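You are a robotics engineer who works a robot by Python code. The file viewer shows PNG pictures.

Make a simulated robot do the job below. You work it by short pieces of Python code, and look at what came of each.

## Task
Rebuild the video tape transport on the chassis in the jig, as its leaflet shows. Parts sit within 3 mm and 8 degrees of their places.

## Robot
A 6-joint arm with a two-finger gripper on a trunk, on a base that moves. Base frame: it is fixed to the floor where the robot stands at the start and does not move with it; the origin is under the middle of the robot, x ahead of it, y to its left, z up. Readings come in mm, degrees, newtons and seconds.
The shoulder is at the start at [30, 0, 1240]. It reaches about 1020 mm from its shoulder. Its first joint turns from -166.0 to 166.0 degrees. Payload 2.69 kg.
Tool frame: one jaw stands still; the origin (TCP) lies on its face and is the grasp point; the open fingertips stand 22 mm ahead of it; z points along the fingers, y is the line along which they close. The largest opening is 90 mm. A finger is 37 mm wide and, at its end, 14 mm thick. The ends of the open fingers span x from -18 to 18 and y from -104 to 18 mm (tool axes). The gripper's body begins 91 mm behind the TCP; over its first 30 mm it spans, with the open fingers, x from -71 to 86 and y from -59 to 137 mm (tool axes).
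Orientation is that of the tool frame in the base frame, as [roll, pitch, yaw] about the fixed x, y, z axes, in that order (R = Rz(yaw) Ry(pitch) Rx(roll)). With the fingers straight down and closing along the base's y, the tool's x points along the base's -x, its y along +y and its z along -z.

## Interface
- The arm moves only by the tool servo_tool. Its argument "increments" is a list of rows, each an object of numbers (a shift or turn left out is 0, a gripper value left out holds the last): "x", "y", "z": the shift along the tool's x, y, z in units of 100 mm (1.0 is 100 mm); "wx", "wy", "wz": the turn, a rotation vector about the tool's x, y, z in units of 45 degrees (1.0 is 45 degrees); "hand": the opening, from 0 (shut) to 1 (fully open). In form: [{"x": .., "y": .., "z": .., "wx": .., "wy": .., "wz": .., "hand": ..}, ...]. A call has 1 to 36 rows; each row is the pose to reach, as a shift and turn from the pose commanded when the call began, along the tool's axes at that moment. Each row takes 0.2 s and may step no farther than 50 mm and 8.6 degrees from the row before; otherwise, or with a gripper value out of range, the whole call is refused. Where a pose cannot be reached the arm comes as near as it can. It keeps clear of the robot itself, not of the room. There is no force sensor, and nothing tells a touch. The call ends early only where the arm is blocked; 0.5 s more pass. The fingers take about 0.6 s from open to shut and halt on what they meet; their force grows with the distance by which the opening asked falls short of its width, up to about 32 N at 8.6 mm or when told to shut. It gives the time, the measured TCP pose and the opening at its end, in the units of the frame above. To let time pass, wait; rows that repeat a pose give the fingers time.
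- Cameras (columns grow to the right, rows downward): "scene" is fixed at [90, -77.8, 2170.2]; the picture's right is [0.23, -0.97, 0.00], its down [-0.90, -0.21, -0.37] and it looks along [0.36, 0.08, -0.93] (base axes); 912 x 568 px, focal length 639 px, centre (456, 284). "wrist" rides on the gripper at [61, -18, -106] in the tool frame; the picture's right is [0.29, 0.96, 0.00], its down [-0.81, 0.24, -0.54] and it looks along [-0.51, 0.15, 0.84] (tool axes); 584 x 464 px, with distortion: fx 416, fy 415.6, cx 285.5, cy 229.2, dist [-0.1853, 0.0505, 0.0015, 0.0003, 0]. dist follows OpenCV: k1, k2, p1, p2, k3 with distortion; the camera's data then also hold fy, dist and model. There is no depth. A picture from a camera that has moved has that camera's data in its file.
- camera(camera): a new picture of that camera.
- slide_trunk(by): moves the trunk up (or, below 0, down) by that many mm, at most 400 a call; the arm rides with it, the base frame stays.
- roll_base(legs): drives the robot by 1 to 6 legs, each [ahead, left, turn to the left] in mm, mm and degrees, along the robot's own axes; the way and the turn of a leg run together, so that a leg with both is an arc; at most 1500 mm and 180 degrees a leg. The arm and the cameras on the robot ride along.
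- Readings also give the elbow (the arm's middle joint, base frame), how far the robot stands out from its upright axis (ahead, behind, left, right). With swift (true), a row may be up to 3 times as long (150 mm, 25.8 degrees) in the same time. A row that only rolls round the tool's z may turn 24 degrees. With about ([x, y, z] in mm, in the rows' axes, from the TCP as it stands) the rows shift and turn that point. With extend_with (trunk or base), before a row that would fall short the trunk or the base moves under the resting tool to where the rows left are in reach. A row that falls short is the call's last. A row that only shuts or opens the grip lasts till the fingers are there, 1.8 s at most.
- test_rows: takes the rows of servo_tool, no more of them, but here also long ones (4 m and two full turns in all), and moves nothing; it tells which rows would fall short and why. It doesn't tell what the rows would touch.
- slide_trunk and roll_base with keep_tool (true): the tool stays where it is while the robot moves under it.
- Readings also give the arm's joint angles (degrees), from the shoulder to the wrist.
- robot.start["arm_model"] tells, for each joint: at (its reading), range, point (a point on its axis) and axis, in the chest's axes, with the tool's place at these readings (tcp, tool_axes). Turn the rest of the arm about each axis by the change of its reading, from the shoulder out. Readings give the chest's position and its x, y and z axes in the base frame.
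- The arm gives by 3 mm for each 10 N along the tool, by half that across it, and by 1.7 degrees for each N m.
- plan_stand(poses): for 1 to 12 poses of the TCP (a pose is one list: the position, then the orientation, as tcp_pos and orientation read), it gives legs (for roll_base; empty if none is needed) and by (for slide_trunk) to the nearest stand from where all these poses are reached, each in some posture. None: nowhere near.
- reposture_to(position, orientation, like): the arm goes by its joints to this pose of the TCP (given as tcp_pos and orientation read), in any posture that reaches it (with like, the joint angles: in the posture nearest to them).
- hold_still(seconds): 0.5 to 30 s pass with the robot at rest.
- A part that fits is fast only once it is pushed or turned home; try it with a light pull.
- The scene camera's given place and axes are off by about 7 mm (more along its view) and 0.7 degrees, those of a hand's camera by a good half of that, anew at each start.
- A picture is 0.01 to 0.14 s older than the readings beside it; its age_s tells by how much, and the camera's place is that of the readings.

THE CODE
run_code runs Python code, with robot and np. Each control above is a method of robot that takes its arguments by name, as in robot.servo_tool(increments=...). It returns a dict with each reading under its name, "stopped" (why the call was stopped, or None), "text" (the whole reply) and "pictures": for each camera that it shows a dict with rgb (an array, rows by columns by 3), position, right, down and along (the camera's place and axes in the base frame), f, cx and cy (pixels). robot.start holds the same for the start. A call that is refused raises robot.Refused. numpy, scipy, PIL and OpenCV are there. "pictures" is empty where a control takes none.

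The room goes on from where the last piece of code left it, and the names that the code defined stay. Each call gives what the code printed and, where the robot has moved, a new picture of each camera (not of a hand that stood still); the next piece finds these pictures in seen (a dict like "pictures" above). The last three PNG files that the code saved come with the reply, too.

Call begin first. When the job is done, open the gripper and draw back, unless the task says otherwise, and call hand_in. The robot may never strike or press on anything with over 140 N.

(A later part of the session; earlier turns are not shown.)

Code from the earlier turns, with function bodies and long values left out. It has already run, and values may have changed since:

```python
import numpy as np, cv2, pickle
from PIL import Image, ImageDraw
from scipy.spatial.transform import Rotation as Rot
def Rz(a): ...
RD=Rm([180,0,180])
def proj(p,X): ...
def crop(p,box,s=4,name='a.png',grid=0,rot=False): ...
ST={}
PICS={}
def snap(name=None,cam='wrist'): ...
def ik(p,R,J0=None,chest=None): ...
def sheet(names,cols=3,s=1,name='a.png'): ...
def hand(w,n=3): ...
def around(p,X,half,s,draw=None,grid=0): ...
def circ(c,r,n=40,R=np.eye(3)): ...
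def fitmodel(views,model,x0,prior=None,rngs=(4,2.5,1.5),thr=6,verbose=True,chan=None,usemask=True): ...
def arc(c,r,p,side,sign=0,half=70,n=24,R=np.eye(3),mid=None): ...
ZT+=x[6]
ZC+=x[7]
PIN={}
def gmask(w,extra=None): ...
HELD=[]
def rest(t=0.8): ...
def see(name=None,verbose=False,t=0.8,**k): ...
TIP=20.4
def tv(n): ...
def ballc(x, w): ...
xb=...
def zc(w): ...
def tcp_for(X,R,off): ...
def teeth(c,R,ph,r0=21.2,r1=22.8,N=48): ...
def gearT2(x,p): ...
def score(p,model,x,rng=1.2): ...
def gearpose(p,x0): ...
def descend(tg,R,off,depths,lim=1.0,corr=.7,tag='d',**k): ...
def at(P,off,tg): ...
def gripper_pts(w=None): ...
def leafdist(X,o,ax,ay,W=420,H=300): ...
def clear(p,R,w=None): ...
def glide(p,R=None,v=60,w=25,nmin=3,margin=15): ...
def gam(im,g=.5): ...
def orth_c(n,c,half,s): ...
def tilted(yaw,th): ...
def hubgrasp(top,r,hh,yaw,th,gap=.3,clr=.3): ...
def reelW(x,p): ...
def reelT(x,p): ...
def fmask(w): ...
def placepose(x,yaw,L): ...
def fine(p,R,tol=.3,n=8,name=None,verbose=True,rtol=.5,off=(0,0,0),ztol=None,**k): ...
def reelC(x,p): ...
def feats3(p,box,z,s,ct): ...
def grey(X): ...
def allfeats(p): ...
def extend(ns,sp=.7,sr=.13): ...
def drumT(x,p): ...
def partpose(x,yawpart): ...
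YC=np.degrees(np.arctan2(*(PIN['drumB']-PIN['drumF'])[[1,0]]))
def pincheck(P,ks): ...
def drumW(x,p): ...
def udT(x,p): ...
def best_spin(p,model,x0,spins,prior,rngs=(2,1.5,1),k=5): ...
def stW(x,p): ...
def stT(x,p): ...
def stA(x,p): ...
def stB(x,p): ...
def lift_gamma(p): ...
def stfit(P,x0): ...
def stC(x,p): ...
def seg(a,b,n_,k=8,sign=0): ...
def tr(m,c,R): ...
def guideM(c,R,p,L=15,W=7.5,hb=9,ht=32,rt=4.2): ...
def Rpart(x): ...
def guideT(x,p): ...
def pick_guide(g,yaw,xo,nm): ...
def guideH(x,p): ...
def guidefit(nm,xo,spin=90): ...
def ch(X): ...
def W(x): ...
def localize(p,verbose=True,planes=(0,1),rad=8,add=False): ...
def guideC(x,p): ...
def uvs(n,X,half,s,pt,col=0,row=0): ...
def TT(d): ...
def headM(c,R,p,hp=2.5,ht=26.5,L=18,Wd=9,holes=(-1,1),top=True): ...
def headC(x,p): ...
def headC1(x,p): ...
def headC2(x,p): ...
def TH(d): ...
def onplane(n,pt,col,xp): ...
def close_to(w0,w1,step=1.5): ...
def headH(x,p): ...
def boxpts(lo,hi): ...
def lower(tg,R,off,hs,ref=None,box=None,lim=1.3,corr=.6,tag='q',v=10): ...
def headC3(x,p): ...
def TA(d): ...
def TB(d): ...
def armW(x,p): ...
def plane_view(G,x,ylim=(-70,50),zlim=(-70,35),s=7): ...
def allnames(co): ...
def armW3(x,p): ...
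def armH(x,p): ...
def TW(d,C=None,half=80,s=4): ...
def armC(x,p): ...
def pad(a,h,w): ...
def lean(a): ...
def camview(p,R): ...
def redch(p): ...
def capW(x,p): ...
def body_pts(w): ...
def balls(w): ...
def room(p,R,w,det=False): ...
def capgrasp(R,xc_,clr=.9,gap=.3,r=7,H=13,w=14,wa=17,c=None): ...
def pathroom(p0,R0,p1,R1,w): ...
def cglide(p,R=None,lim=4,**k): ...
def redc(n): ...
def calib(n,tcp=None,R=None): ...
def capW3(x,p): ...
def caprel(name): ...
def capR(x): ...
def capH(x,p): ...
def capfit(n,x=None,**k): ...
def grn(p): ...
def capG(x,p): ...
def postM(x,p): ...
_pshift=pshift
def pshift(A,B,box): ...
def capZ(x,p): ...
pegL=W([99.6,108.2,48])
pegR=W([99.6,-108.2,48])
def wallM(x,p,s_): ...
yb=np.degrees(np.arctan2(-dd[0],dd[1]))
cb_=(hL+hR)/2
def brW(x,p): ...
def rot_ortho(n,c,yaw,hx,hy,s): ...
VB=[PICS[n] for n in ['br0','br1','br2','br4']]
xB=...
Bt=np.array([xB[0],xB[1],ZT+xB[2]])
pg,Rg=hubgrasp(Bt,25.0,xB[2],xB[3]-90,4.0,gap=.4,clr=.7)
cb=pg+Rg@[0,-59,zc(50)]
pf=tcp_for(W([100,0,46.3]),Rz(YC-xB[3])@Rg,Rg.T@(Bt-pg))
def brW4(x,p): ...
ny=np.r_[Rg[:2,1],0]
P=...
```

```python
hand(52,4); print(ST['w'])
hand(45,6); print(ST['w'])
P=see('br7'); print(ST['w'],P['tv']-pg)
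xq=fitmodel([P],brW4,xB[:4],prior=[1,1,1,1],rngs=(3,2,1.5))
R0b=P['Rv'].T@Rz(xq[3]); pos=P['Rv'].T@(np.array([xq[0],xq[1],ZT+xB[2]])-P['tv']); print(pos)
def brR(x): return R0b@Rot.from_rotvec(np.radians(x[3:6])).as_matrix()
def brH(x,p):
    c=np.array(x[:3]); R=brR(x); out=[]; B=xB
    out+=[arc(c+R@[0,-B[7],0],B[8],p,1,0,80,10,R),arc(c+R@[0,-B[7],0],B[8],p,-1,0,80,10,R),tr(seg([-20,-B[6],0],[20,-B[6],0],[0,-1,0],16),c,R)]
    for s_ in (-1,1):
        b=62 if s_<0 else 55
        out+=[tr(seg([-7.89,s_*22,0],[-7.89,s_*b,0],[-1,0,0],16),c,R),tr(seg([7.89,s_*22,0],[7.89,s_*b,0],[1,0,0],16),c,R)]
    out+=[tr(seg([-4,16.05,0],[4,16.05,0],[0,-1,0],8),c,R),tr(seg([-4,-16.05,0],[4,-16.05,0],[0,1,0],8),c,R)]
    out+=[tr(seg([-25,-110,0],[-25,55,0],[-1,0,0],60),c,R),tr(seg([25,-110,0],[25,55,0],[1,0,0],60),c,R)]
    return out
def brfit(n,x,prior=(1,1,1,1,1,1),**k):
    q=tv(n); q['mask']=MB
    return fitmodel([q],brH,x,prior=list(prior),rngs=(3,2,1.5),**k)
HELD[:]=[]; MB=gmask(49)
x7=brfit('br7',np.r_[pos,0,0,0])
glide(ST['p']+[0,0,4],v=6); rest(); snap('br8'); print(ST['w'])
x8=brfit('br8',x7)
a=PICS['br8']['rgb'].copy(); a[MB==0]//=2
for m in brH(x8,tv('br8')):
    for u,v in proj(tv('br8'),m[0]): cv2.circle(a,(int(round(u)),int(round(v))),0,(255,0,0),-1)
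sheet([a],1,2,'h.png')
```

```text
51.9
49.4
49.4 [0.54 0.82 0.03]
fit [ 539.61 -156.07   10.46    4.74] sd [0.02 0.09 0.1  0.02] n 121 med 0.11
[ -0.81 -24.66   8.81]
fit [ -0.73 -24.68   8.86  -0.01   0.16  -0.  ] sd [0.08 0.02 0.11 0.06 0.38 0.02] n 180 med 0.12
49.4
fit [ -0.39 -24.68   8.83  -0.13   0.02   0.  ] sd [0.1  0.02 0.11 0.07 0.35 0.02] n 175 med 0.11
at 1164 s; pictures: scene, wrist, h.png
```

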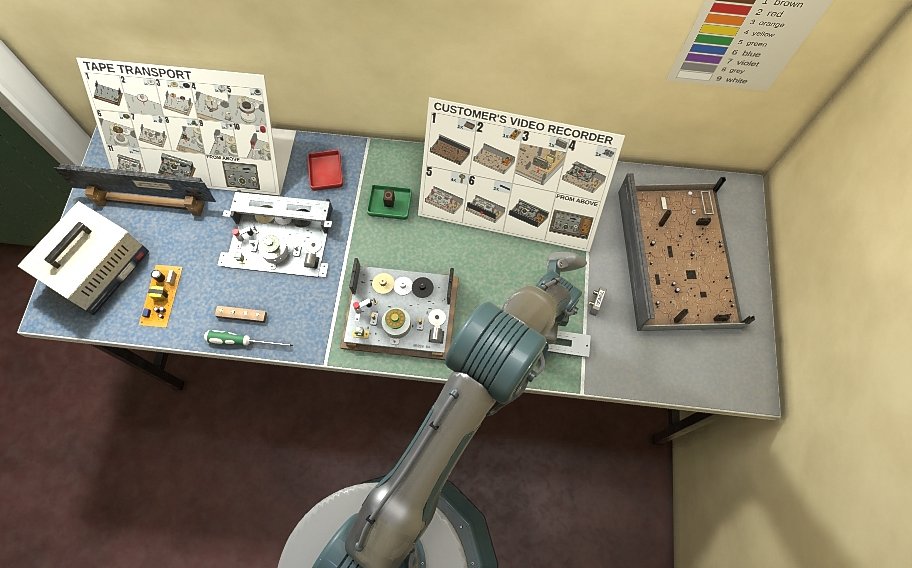

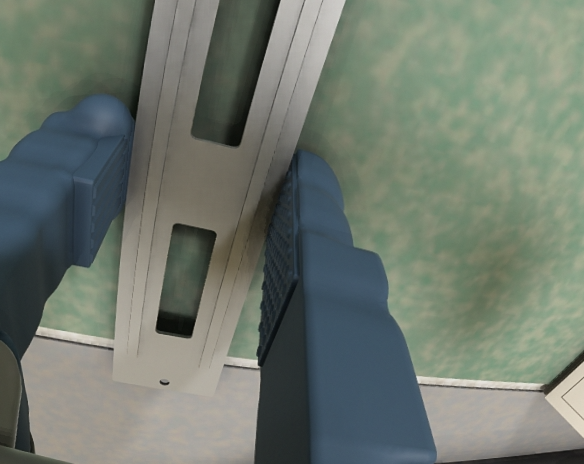

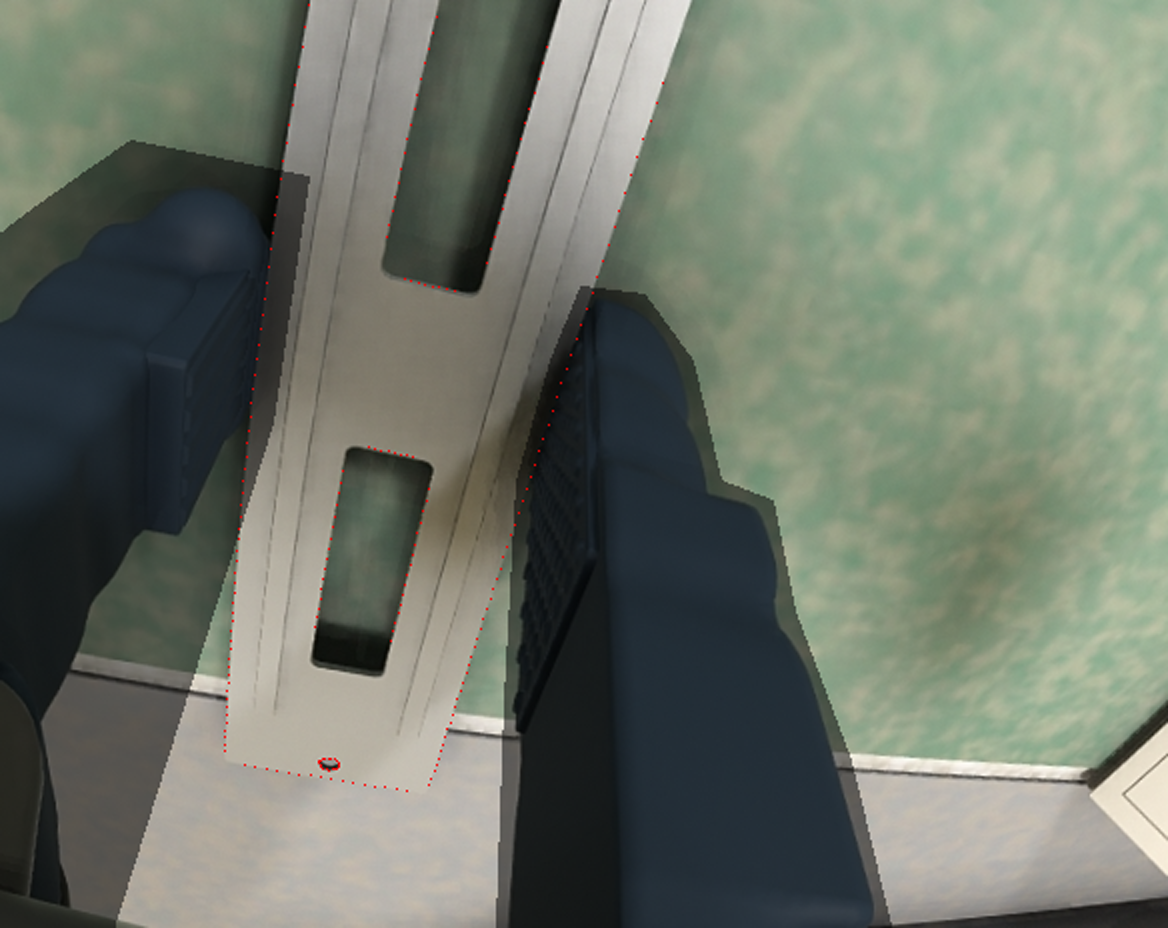

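```python
pshift=_pshift
BOXN=(185,122,250,155); BOXF=(150,372,182,392); BOXM=(165,216,222,240)
def brshift(a,b): return [_pshift(a,b,bx) for bx in (BOXN,BOXM,BOXF)]
print(brshift('br7','br8'))
HELD[:]=[x8[:3]+boxpts((-26,-116,-11),(26,60,1))@brR(x8).T]
glide(ST['p']+[0,0,15],v=20); robot.hold_still(seconds=3); snap('br9'); print(brshift('br8','br9'),ST['w'])
x9=brfit('br9',x8)
xS=x9.copy(); off=xS[:3].copy()
dd=PIN['pegL'][:2]-PIN['pegR'][:2]; ypeg=np.degrees(np.arctan2(-dd[0],dd[1])); print(ypeg)
tg=np.r_[(PIN['pegL'][:2]+PIN['pegR'][:2])/2,ZC+44+2.3]; Rp=Rz(ypeg)@brR(xS).T
glide(np.r_[ST['p'][:2],925],v=60)
glide(np.r_[tcp_for(tg,Rp,off)[:2],925],Rp,v=80)
glide(tcp_for(tg+[0,0,25],Rp,off),Rp,v=40)
P=see('br10',True); print(at(P,off,tg),ST['w']); x10=brfit('br10',x9)
```

```text
[(array([ 0.  , -0.25]), 0.99), (array([0., 0.]), 1.0), (array([0., 0.]), 1.0)]
[(array([ 0.  , -0.25]), 0.96), (array([0., 0.]), 0.98), (array([0., 0.]), 0.97)] 49.4
fit [ -0.34 -24.68   8.83  -0.16  -0.01   0.01] sd [0.1  0.02 0.11 0.08 0.4  0.02] n 160 med 0.11
7.00382927254483
loc [611.62 171.87 898.4 ] dev [ 0.32 -0.43  0.1   0.01 -0.03 -0.01] sd [0.09 0.05 0.15] [270, 0] [303, 1] e 0.21
[-0.3   0.18 23.84] 49.4
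fit [ -0.78 -24.7    8.93  -0.04  -0.11   0.  ] sd [0.1  0.02 0.12 0.06 0.31 0.02] n 174 med 0.11
at 1178 s; pictures: scene, wrist
```

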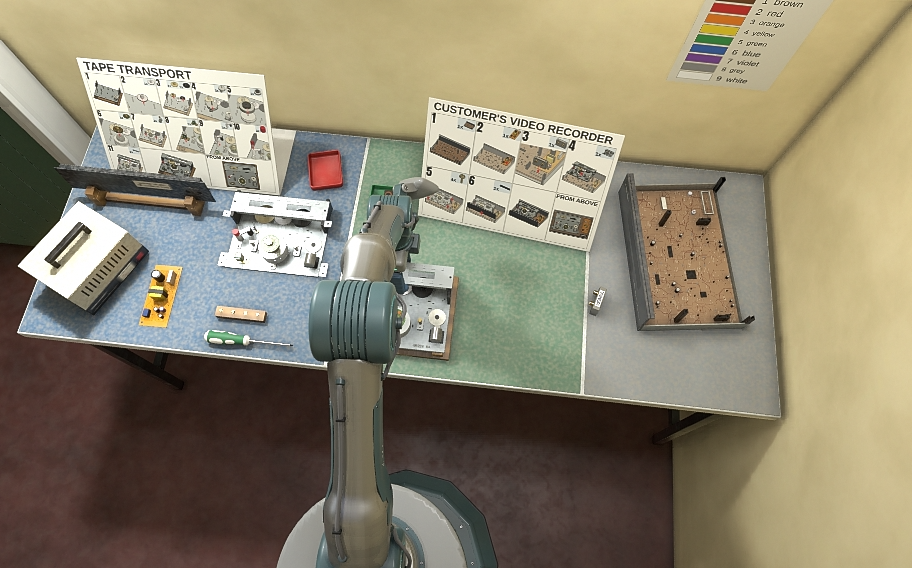

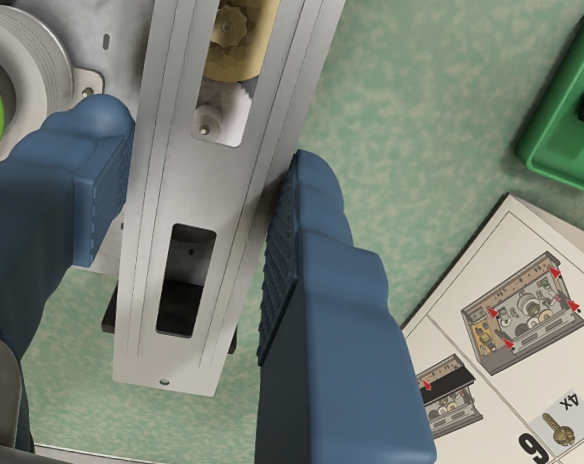

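```python
xS=np.array([-.75,-24.68,8.85,-.03,0,0]); off=xS[:3].copy(); Rp=Rz(ypeg)@brR(xS).T
def ends(P):
    out=[]
    for k,s_ in (('pegL',1),('pegR',-1)):
        X=P['tv']+P['Rv']@(off+brR(xS)@[0,s_*108.05,0]); out.append(Rz(-YC)@(X-np.r_[PIN[k][:2],tg[2]]))
    return np.array(out)
glide(tcp_for(tg+[0,0,12],Rp,off),Rp,v=20); P=see('br11'); print(ends(P).ravel())
for i in range(12):
    glide(tcp_for(tg+[0,0,7.8],Rp,off),Rp,v=10); P=see('br11'); E=ends(P); print(E.ravel())
    if np.hypot(E[:,0],E[:,1]).max()<.42 and np.abs(E[:,2]-7.8).max()<1: break
print(brshift('br9','br11'))
sheet([gam(around(P,np.r_[PIN['pegR'][:2],ZC+50],60,7,draw=[circ(np.r_[PIN['pegR'][:2],ZC+49.5],1,12)]),.8)],1,1,'h.png')
```

```text
[-0.09  0.14 12.1   0.07  0.14 10.74]
[ 0.35 -0.73  7.77  0.54 -0.73  8.44]
[-0.33 -0.12  7.14 -0.14 -0.11  7.83]
[(array([0. , 0.5]), 0.83), (array([0., 0.]), 0.99), (array([ 0.  , -0.25]), 0.78)]
at 1183 s; pictures: scene, wrist, h.png
```

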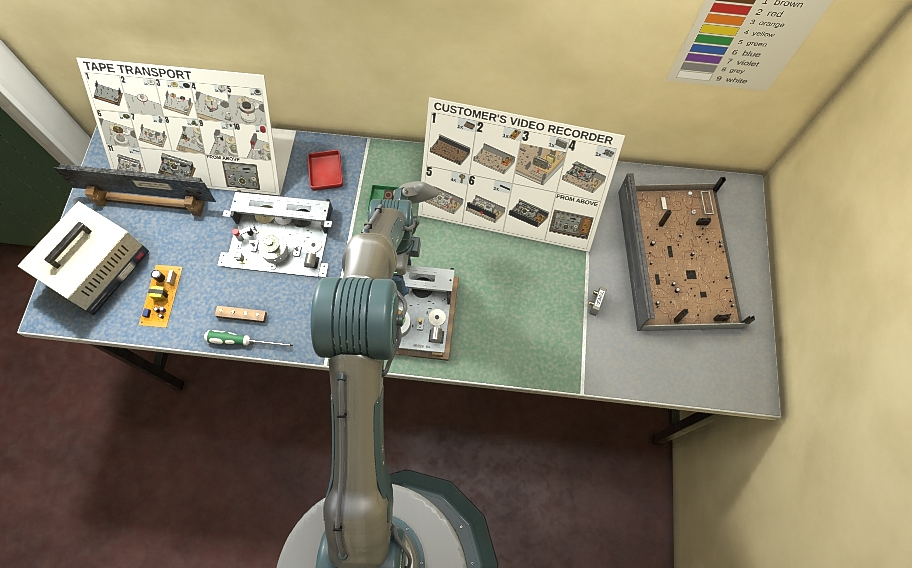

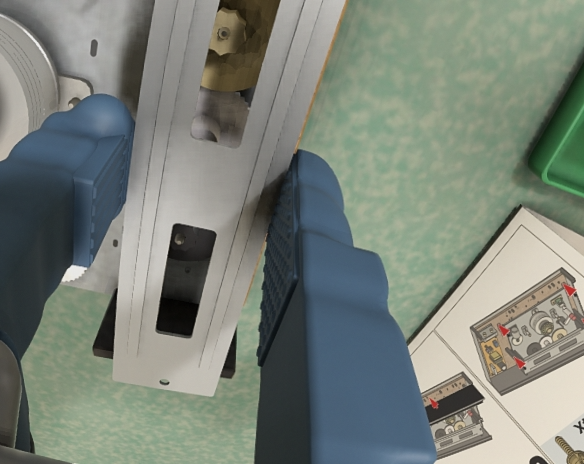

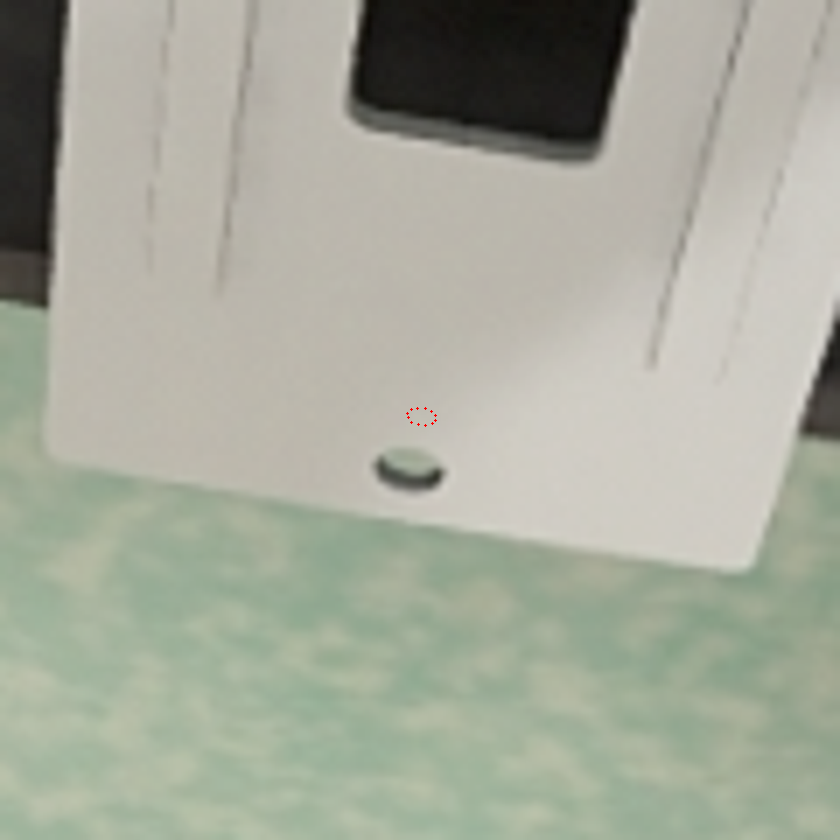

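```python
ims=[]
for i,h in enumerate([4,1.5,-0.3]):
    e=ST['p']+ST['R']@off-tg
    glide(tcp_for(tg+np.r_[e[:2]*.3,h],Rp,off),Rp,v=8); P=see('bq%d'%i); E=ends(P); sh=brshift('br11',P); print(h,E.ravel(),sh,ST['w'])
    ims.append(around(tv(P),off+brR(xS)@[0,-104,0],40,7))
    if E[:,2].max()-h>1.8 or np.abs(sh[2][0]).max()>1: print('STOP'); break
sheet(ims,3,1,'h.png')
```

```text
4 [-0.06  0.25  3.73 -0.52  0.25  3.08] [(array([0. , 0.5]), 0.91), (array([0., 0.]), 1.0), (array([ 0.  , -0.25]), 0.86)] 49.4
1.5 [-0.09  0.61  2.89 -0.43  0.61  2.29] [(array([0. , 0.5]), 0.89), (array([0., 0.]), 1.0), (array([0., 0.]), 0.85)] 49.4
-0.3 [ 0.19 -0.03 -0.22 -0.08 -0.03 -0.76] [(array([0.25, 0.5 ]), 0.86), (array([0., 0.]), 0.99), (array([0. , 0.5]), 0.66)] 49.4
at 1188 s; pictures: scene, wrist, h.png
```

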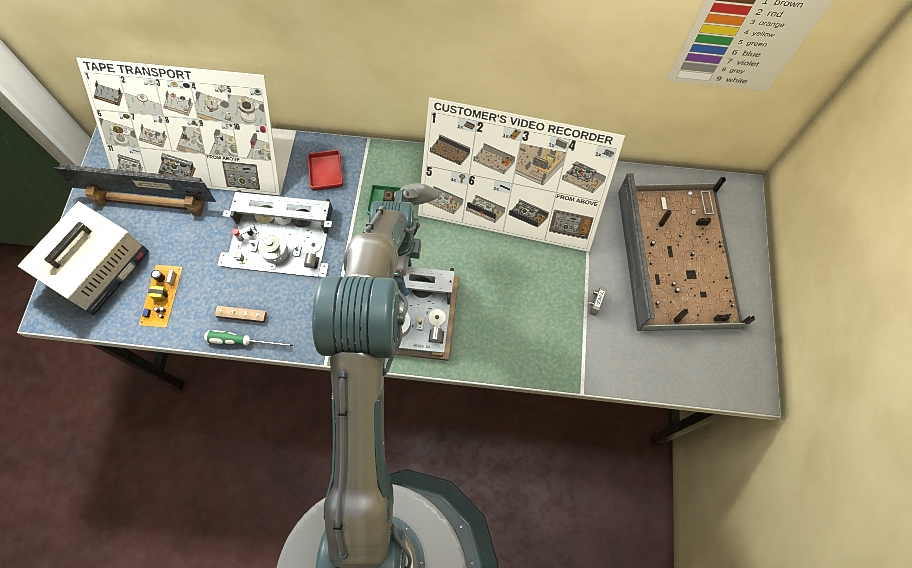

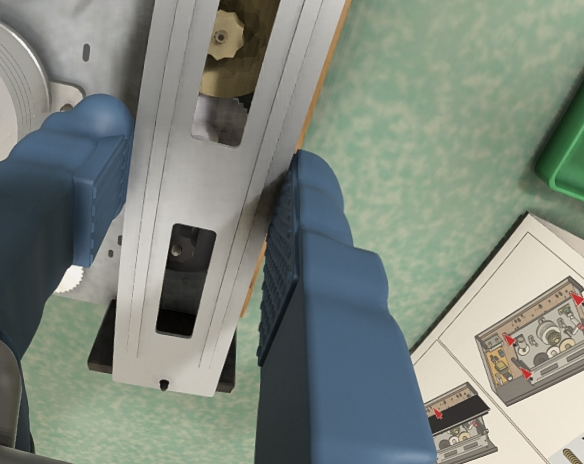

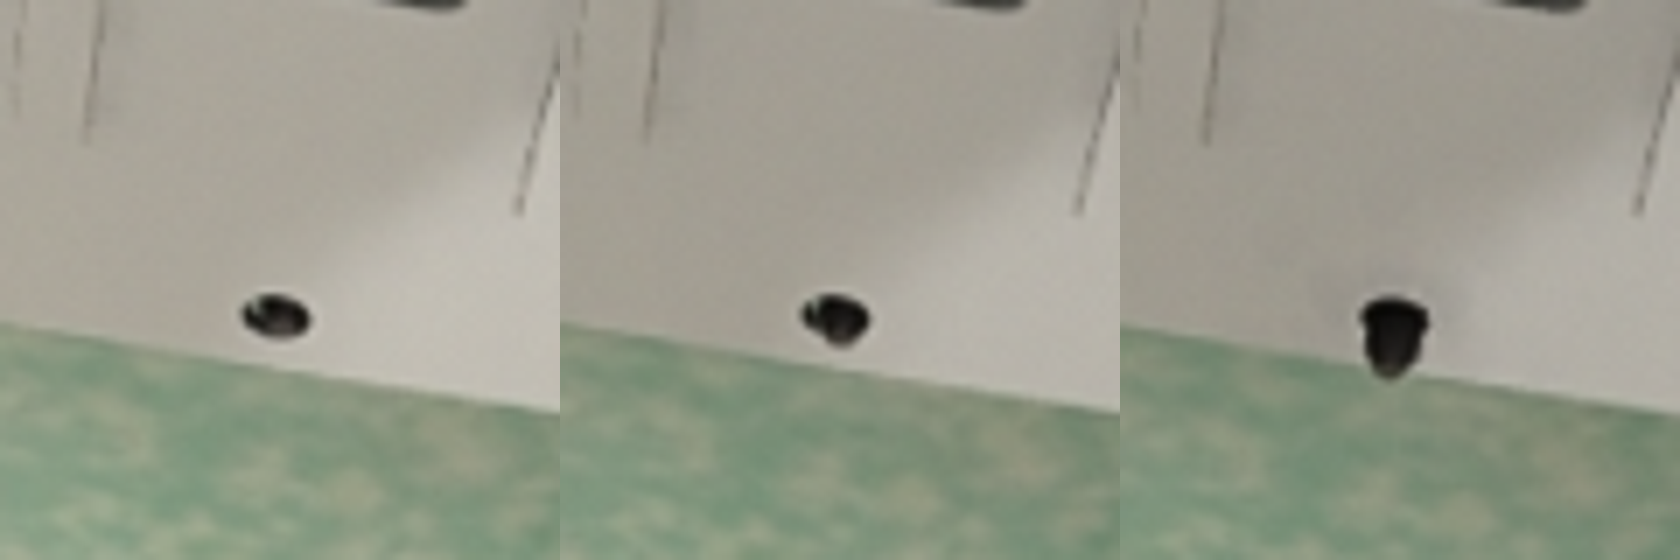

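```python
hand(56,4); HELD[:]=[]; print(ST['w'])
glide(ST['p']+ST['R']@np.array([0,1.5,-3]),v=10)
glide(ST['p']+np.array([0,0,55]),v=40)
hand(70,3)
glide(np.array([530,305,930.]),Rz(-5)@RD,v=90,w=40); see('f0',True)
glide(np.array([556,92,930.]),Rz(-5)@RD,v=100,w=40); see('f1',True)
def brC(x,p):
    c=W(x[:3]); R=Rz(YC+x[3])@Rot.from_rotvec(np.radians([x[4],x[5],0])).as_matrix(); out=[]
    for s_ in (-1,1):
        out+=[tr(seg([-20,s_*113.92,0],[20,s_*113.92,0],[0,s_,0],16),c,R),tr(seg([s_*25,-110,0],[s_*25,110,0],[s_,0,0],60),c,R)]
        out+=[tr(seg([k*7.89,s_*22,0],[k*7.89,s_*68,0],[k,0,0],12),c,R) for k in (-1,1)]
    return out
xF=fitmodel([PICS['f0'],PICS['f1']],brC,[100,0,45.6,0,0,0],prior=[2,2,2,1,1,1],rngs=(3,2,1.5))
sheet([around('f0',pegL,60,6),around('f1',pegR,60,6)],2,1,'h.png')
```

```text
55.6
loc [528.04 304.18 929.65] dev [ 0.54  0.08 -0.15 -0.1   0.01 -0.17] sd [0.06 0.07 0.07] [290, 0] [329, 0] e 0.19
loc [557.4   91.43 928.88] dev [-1.1  -0.07  0.28  0.01 -0.05 -0.07] sd [0.07 0.09 0.1 ] [339, 0] [401, 2] e 0.22
fit [100.54  -0.05  44.71  -0.24  -0.31  -0.77] sd [0.13 0.06 0.27 0.06 0.12 0.2 ] n 203 med 0.16
at 1200 s; pictures: scene, wrist, h.png
```

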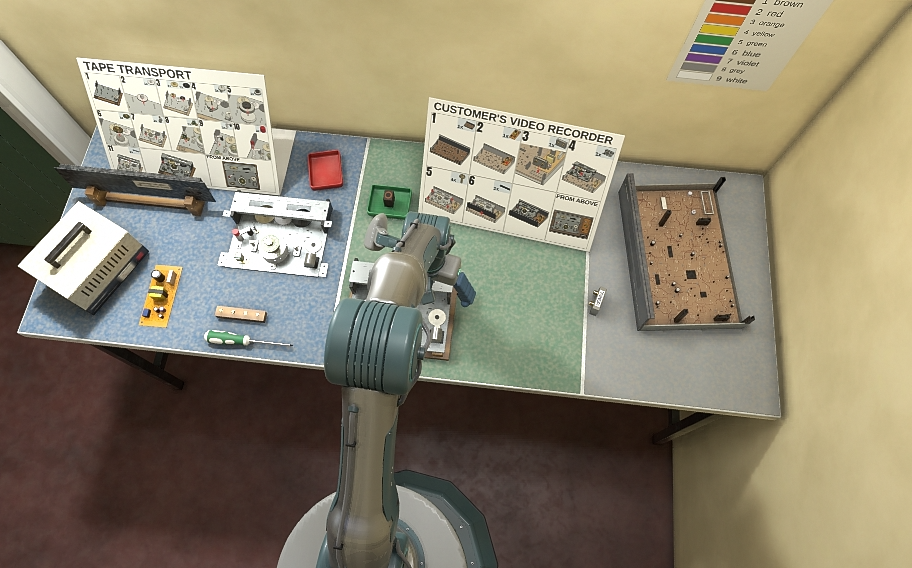

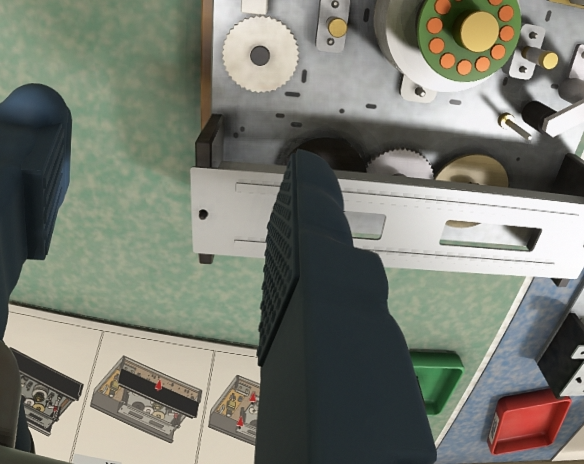

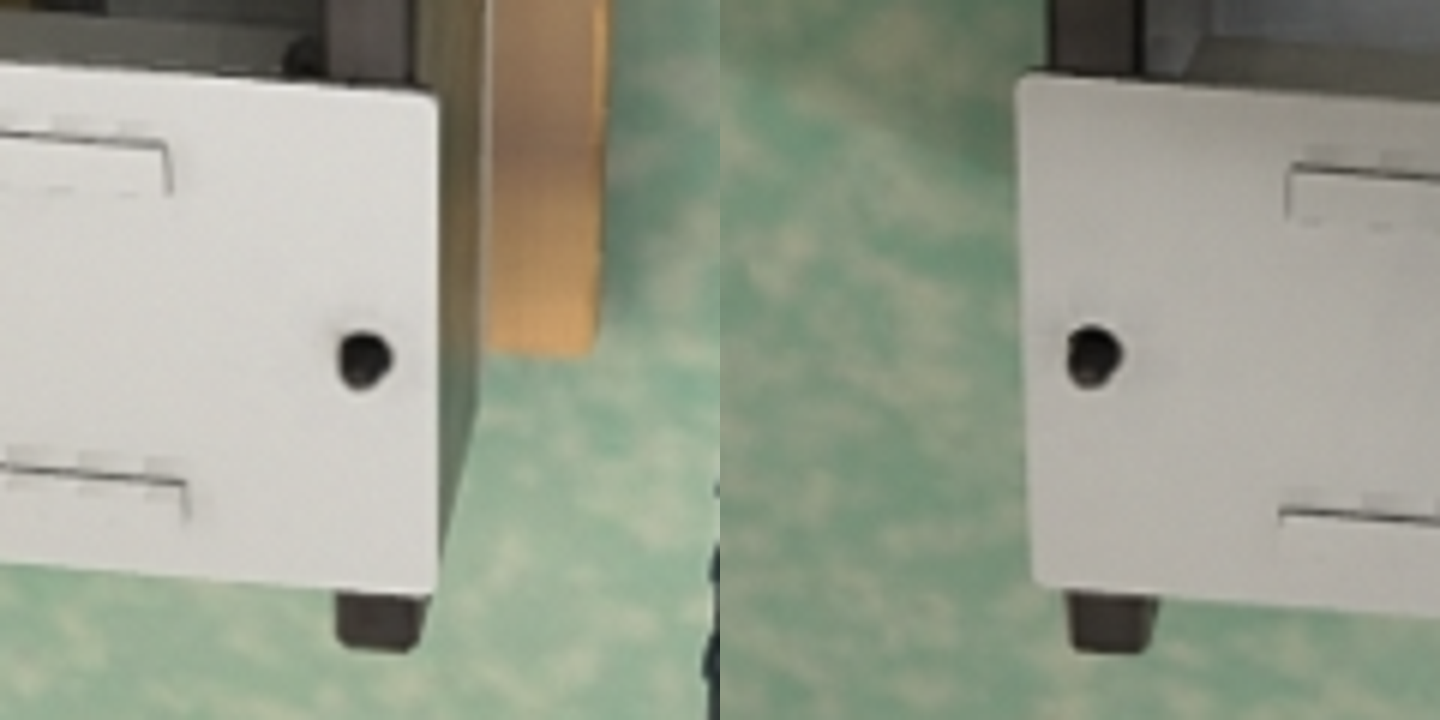

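```python
hand(90,3)
glide(np.array([520,270,1040.]),Rz(7)@RD,v=110,w=30); see('f2',True)
glide(np.array([440,270,960.]),Rz(7)@RD,v=110,w=30); see('f3',True)
glide(np.array([470,150,960.]),Rz(7)@RD,v=110,w=30); see('f4',True)
def up(n): return PICS[n]['rgb'][::-1,::-1].copy()
sheet([up('f2'),up('f3'),up('f4'),up('c0'),up('pa0'),up('L5')],3,1.15,'h.png')
```

```text
loc [ 519.03  270.17 1040.38] dev [-0.47  0.47  0.48  0.09 -0.05  0.08] sd [0.06 0.05 0.04] [803, 0] [900, 14] e 0.15
loc [439.72 270.86 959.47] dev [ 0.02 -0.94  0.37 -0.08  0.01 -0.11] sd [0.04 0.04 0.06] [659, 8] [736, 9] e 0.15
loc [469.07 149.97 961.25] dev [ 0.27  1.17 -0.85 -0.05  0.02 -0.11] sd [0.05 0.07 0.05] [502, 17] [552, 24] e 0.16
at 1209 s; pictures: scene, wrist
```

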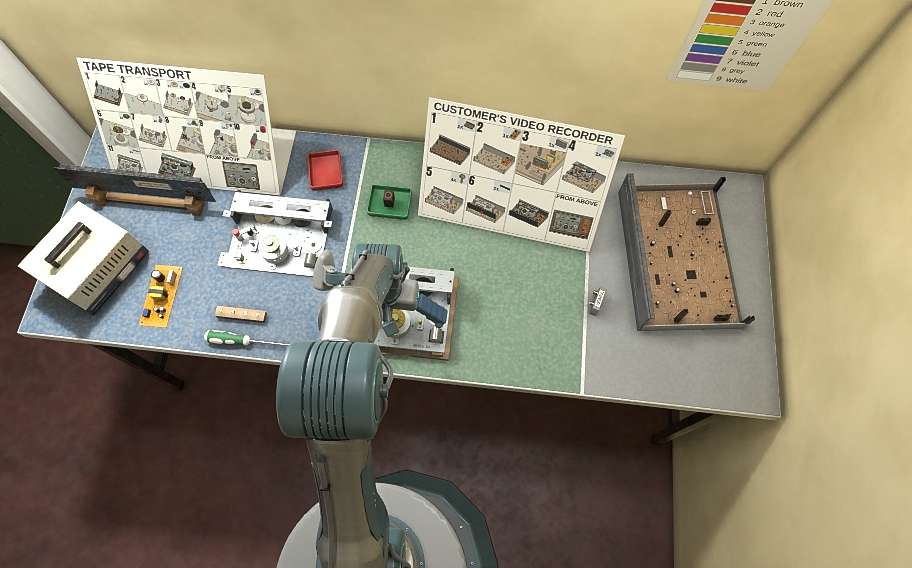

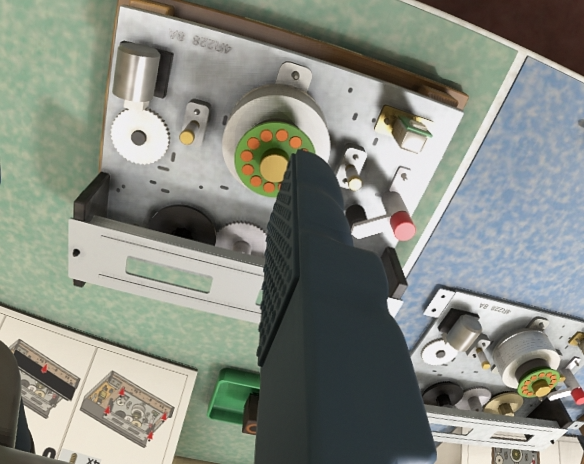

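View h.png

```text
The path h.png is not an absolute path, it should start with `/`. Maybe you meant /h.png?
```

```python
sheet([up('f2'),up('f3'),up('f4'),up('c0'),up('pa0'),up('L5')],3,1.15,'final_cmp.png')
I=[np.array(crop(PICS['L3'],(395,265,545,400),6,None,0,True)),np.array(crop(PICS['L1'],(450,270,560,390),6,None,0,True))]
sheet([pad(a,810,900) for a in I],2,1,'step1.png')
```

```text
at 1209 s; pictures: step1.png
```

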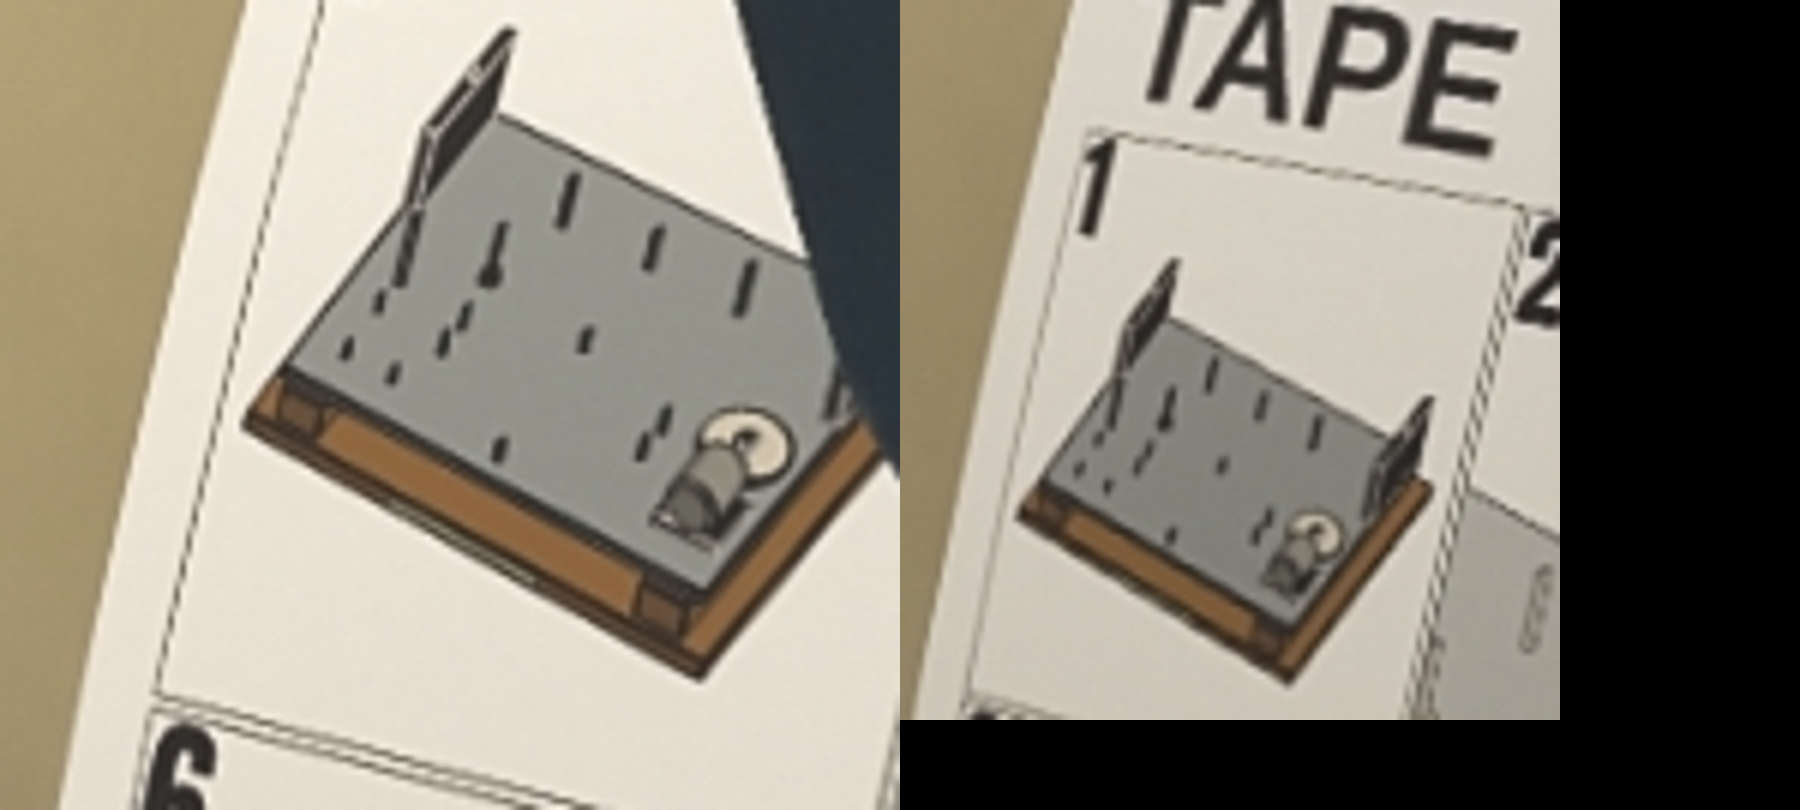

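```python
sheet([up('f2'),up('f3'),up('f4'),up('c0'),up('pa0'),up('L5')],3,1.05,'final_cmp.png')
def planned(P,s=3):
    a=cv2.resize(P['rgb'],None,fx=s,fy=s,interpolation=cv2.INTER_CUBIC)
    C=[circ(W([0,0,33]),31,60),circ(W([0,0,51]),22,50),circ(W([0,0,60.4]),9,24),circ(W([8,52,32]),3.8,14),circ(W([8,-52,32]),3.8,14),circ(W([23.94,90.06,43]),6.75,20)]
    C+=[np.array([W(q) for q in np.linspace([xx,-113.9,45.6],[xx,113.9,45.6],60)]) for xx in (75,125)]
    C+=[np.array([W([-28+a_,76+b_,3]) for a_ in (-9,9) for b_ in np.r_[-18:-9:2,10:19:2]])]
    for c in C:
        for u,v in proj(P,c): cv2.circle(a,(int((u+.5)*s),int((v+.5)*s)),2,(255,0,255),-1)
    return a[::-1,::-1].copy()
Image.fromarray(planned(PICS['f4'])[380:,300:1550]).save('final_fit.png')
```

```text
at 1209 s; pictures: final_cmp.png, final_fit.png
```

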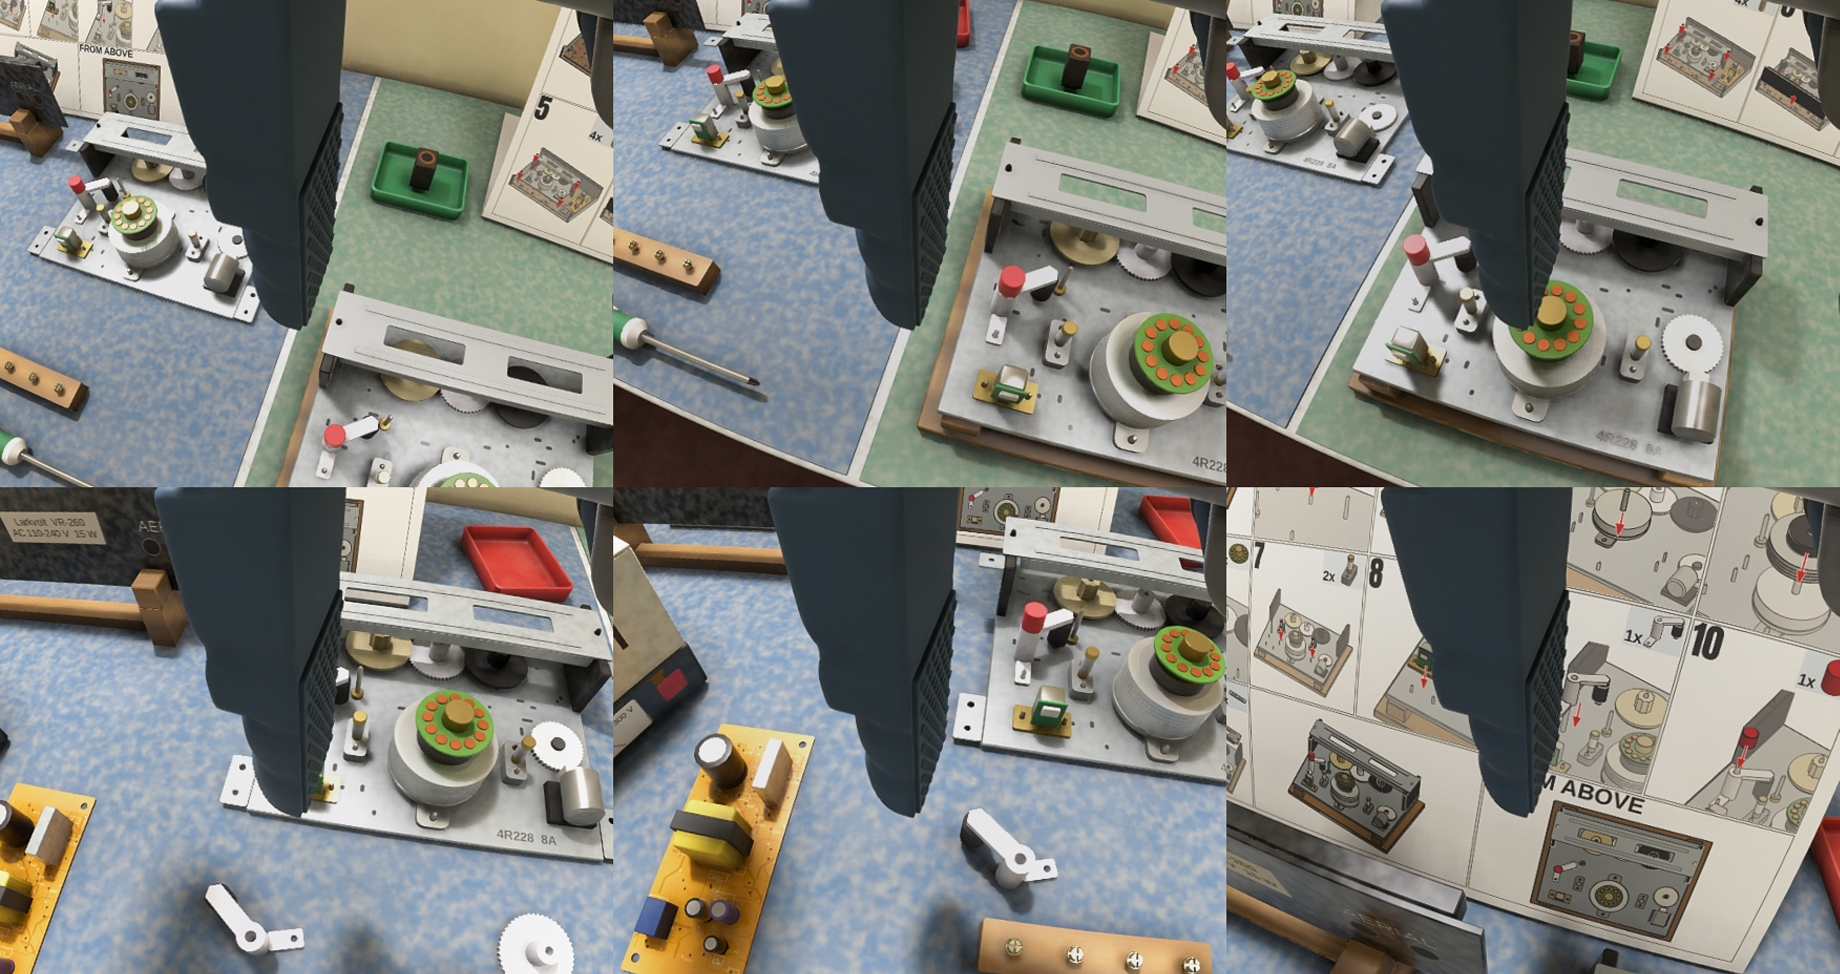

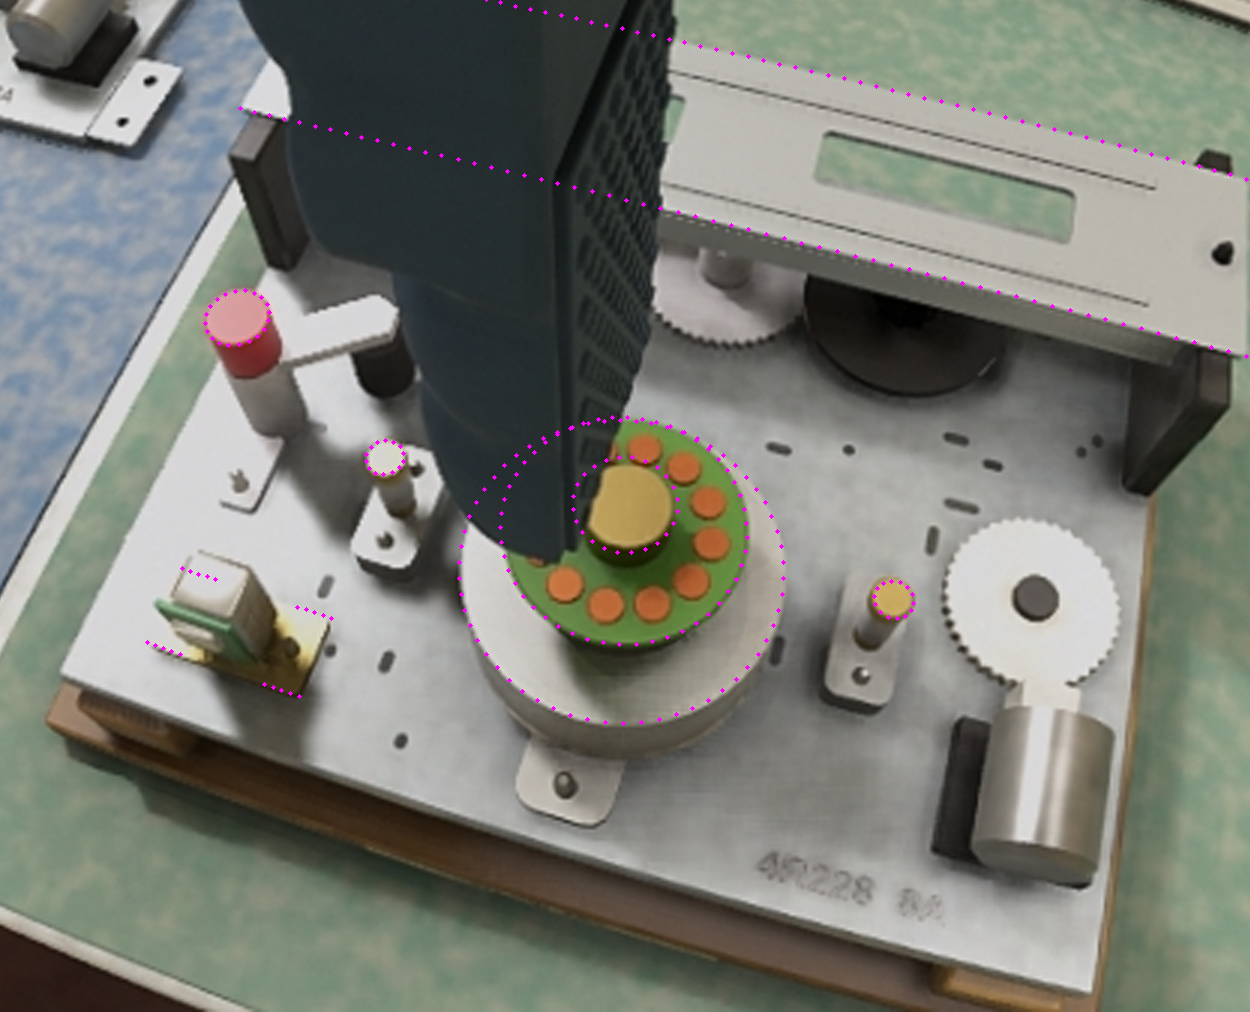

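```python
hand(10,4)
Rq=Rz(-83)@RD; top=W([23.94,90.06,43.1]); offt=np.array([0,4.5,TIP])
glide(np.r_[tcp_for(top,Rq,offt)[:2],950],Rq,v=90,w=40)
glide(tcp_for(top+[0,0,10],Rq,offt),Rq,v=50)
P=fine(top+[0,0,3],Rq,tol=.7,off=offt,ztol=.6,rtol=.6,name='ps0',n=4); print(at(P,offt,top))
glide(ST['p']+[0,0,-at(P,offt,top)[2]-2.2],v=6); P=see('ps1'); print('pressed',at(P,offt,top))
glide(ST['p']+[0,0,10],v=15); glide(ST['p']+[0,0,70],v=50)
hand(90,4)
glide(np.array([499,217,965.]),Rz(-45)@RD,v=60,w=30); P=see('ps2',True)
xq=fitmodel([redch(P)],capZ,W([23.96,90,30.2]),prior=[2,2,.5],rngs=(3,2,1.5),usemask=False); print(ch(xq))
sheet([around(q,top,50,7) for q in (PICS['cap_done2'],P)],2,1,'h.png')
```

```text
fine err [-0.51 -0.47  0.27] [0.03 0.07 0.01] n [167, 4] sd [0.11 0.11 0.17] it 1 
[-0.51 -0.47  3.27]
pressed [ 0.11 -0.6   0.  ]
loc [499.8  218.36 964.96] dev [-0.3   0.06 -0.24  0.02 -0.04  0.02] sd [0.04 0.05 0.05] [670, 21] [758, 24] e 0.17
fit [501.81 248.38 848.05] sd [0.15 0.06 0.47] n 52 med 0.18
[24.04 89.97 30.37]
at 1228 s; pictures: scene, wrist, h.png
```

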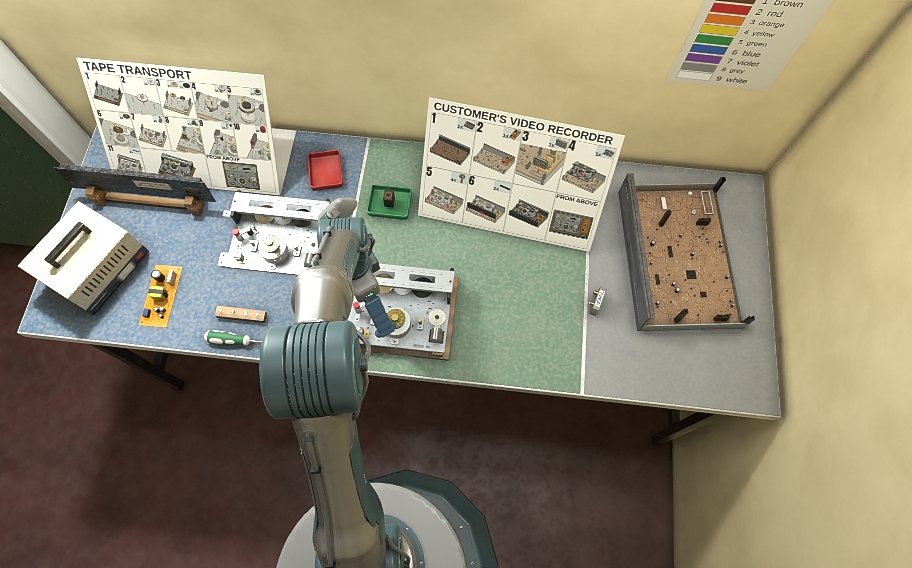

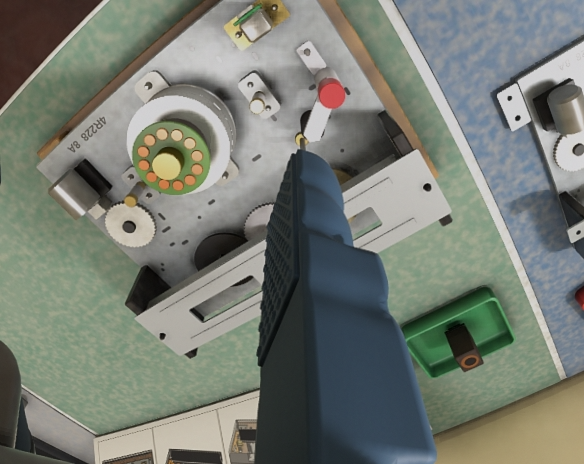

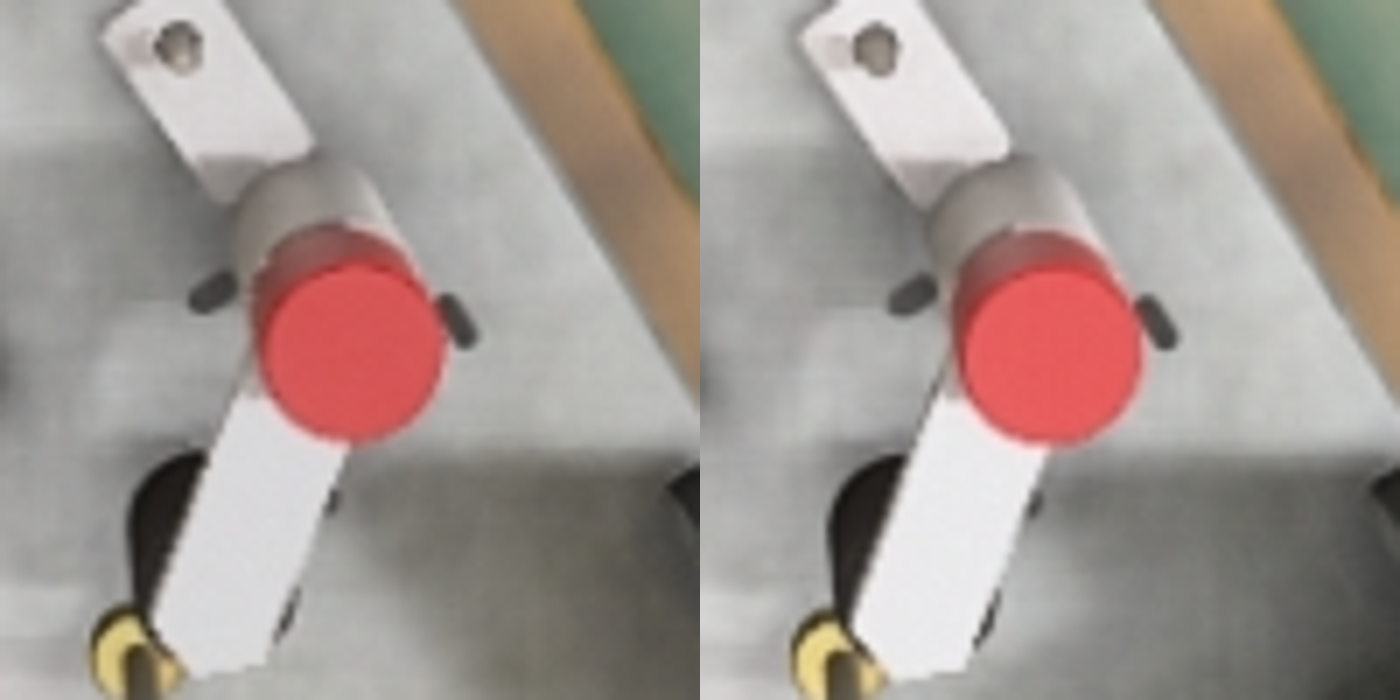

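```python
glide(np.array([470,150,1060.]),Rz(-10)@RD,v=110,w=30)
glide(np.array([360,-160,1090.]),Rz(-10)@RD,v=130,w=30)
robot.hold_still(seconds=2); S=snap('s_end','scene'); print(ST['w'],ST['p'])
a=robot.start['pictures']['scene']['rgb'][40:430,:830]; b=S['rgb'][40:430,:830]
sheet([a,b],1,2,'end.png')
```

```text
89.5 [ 358.2 -159.1 1089.1]
at 1235 s; pictures: scene, wrist, end.png
```

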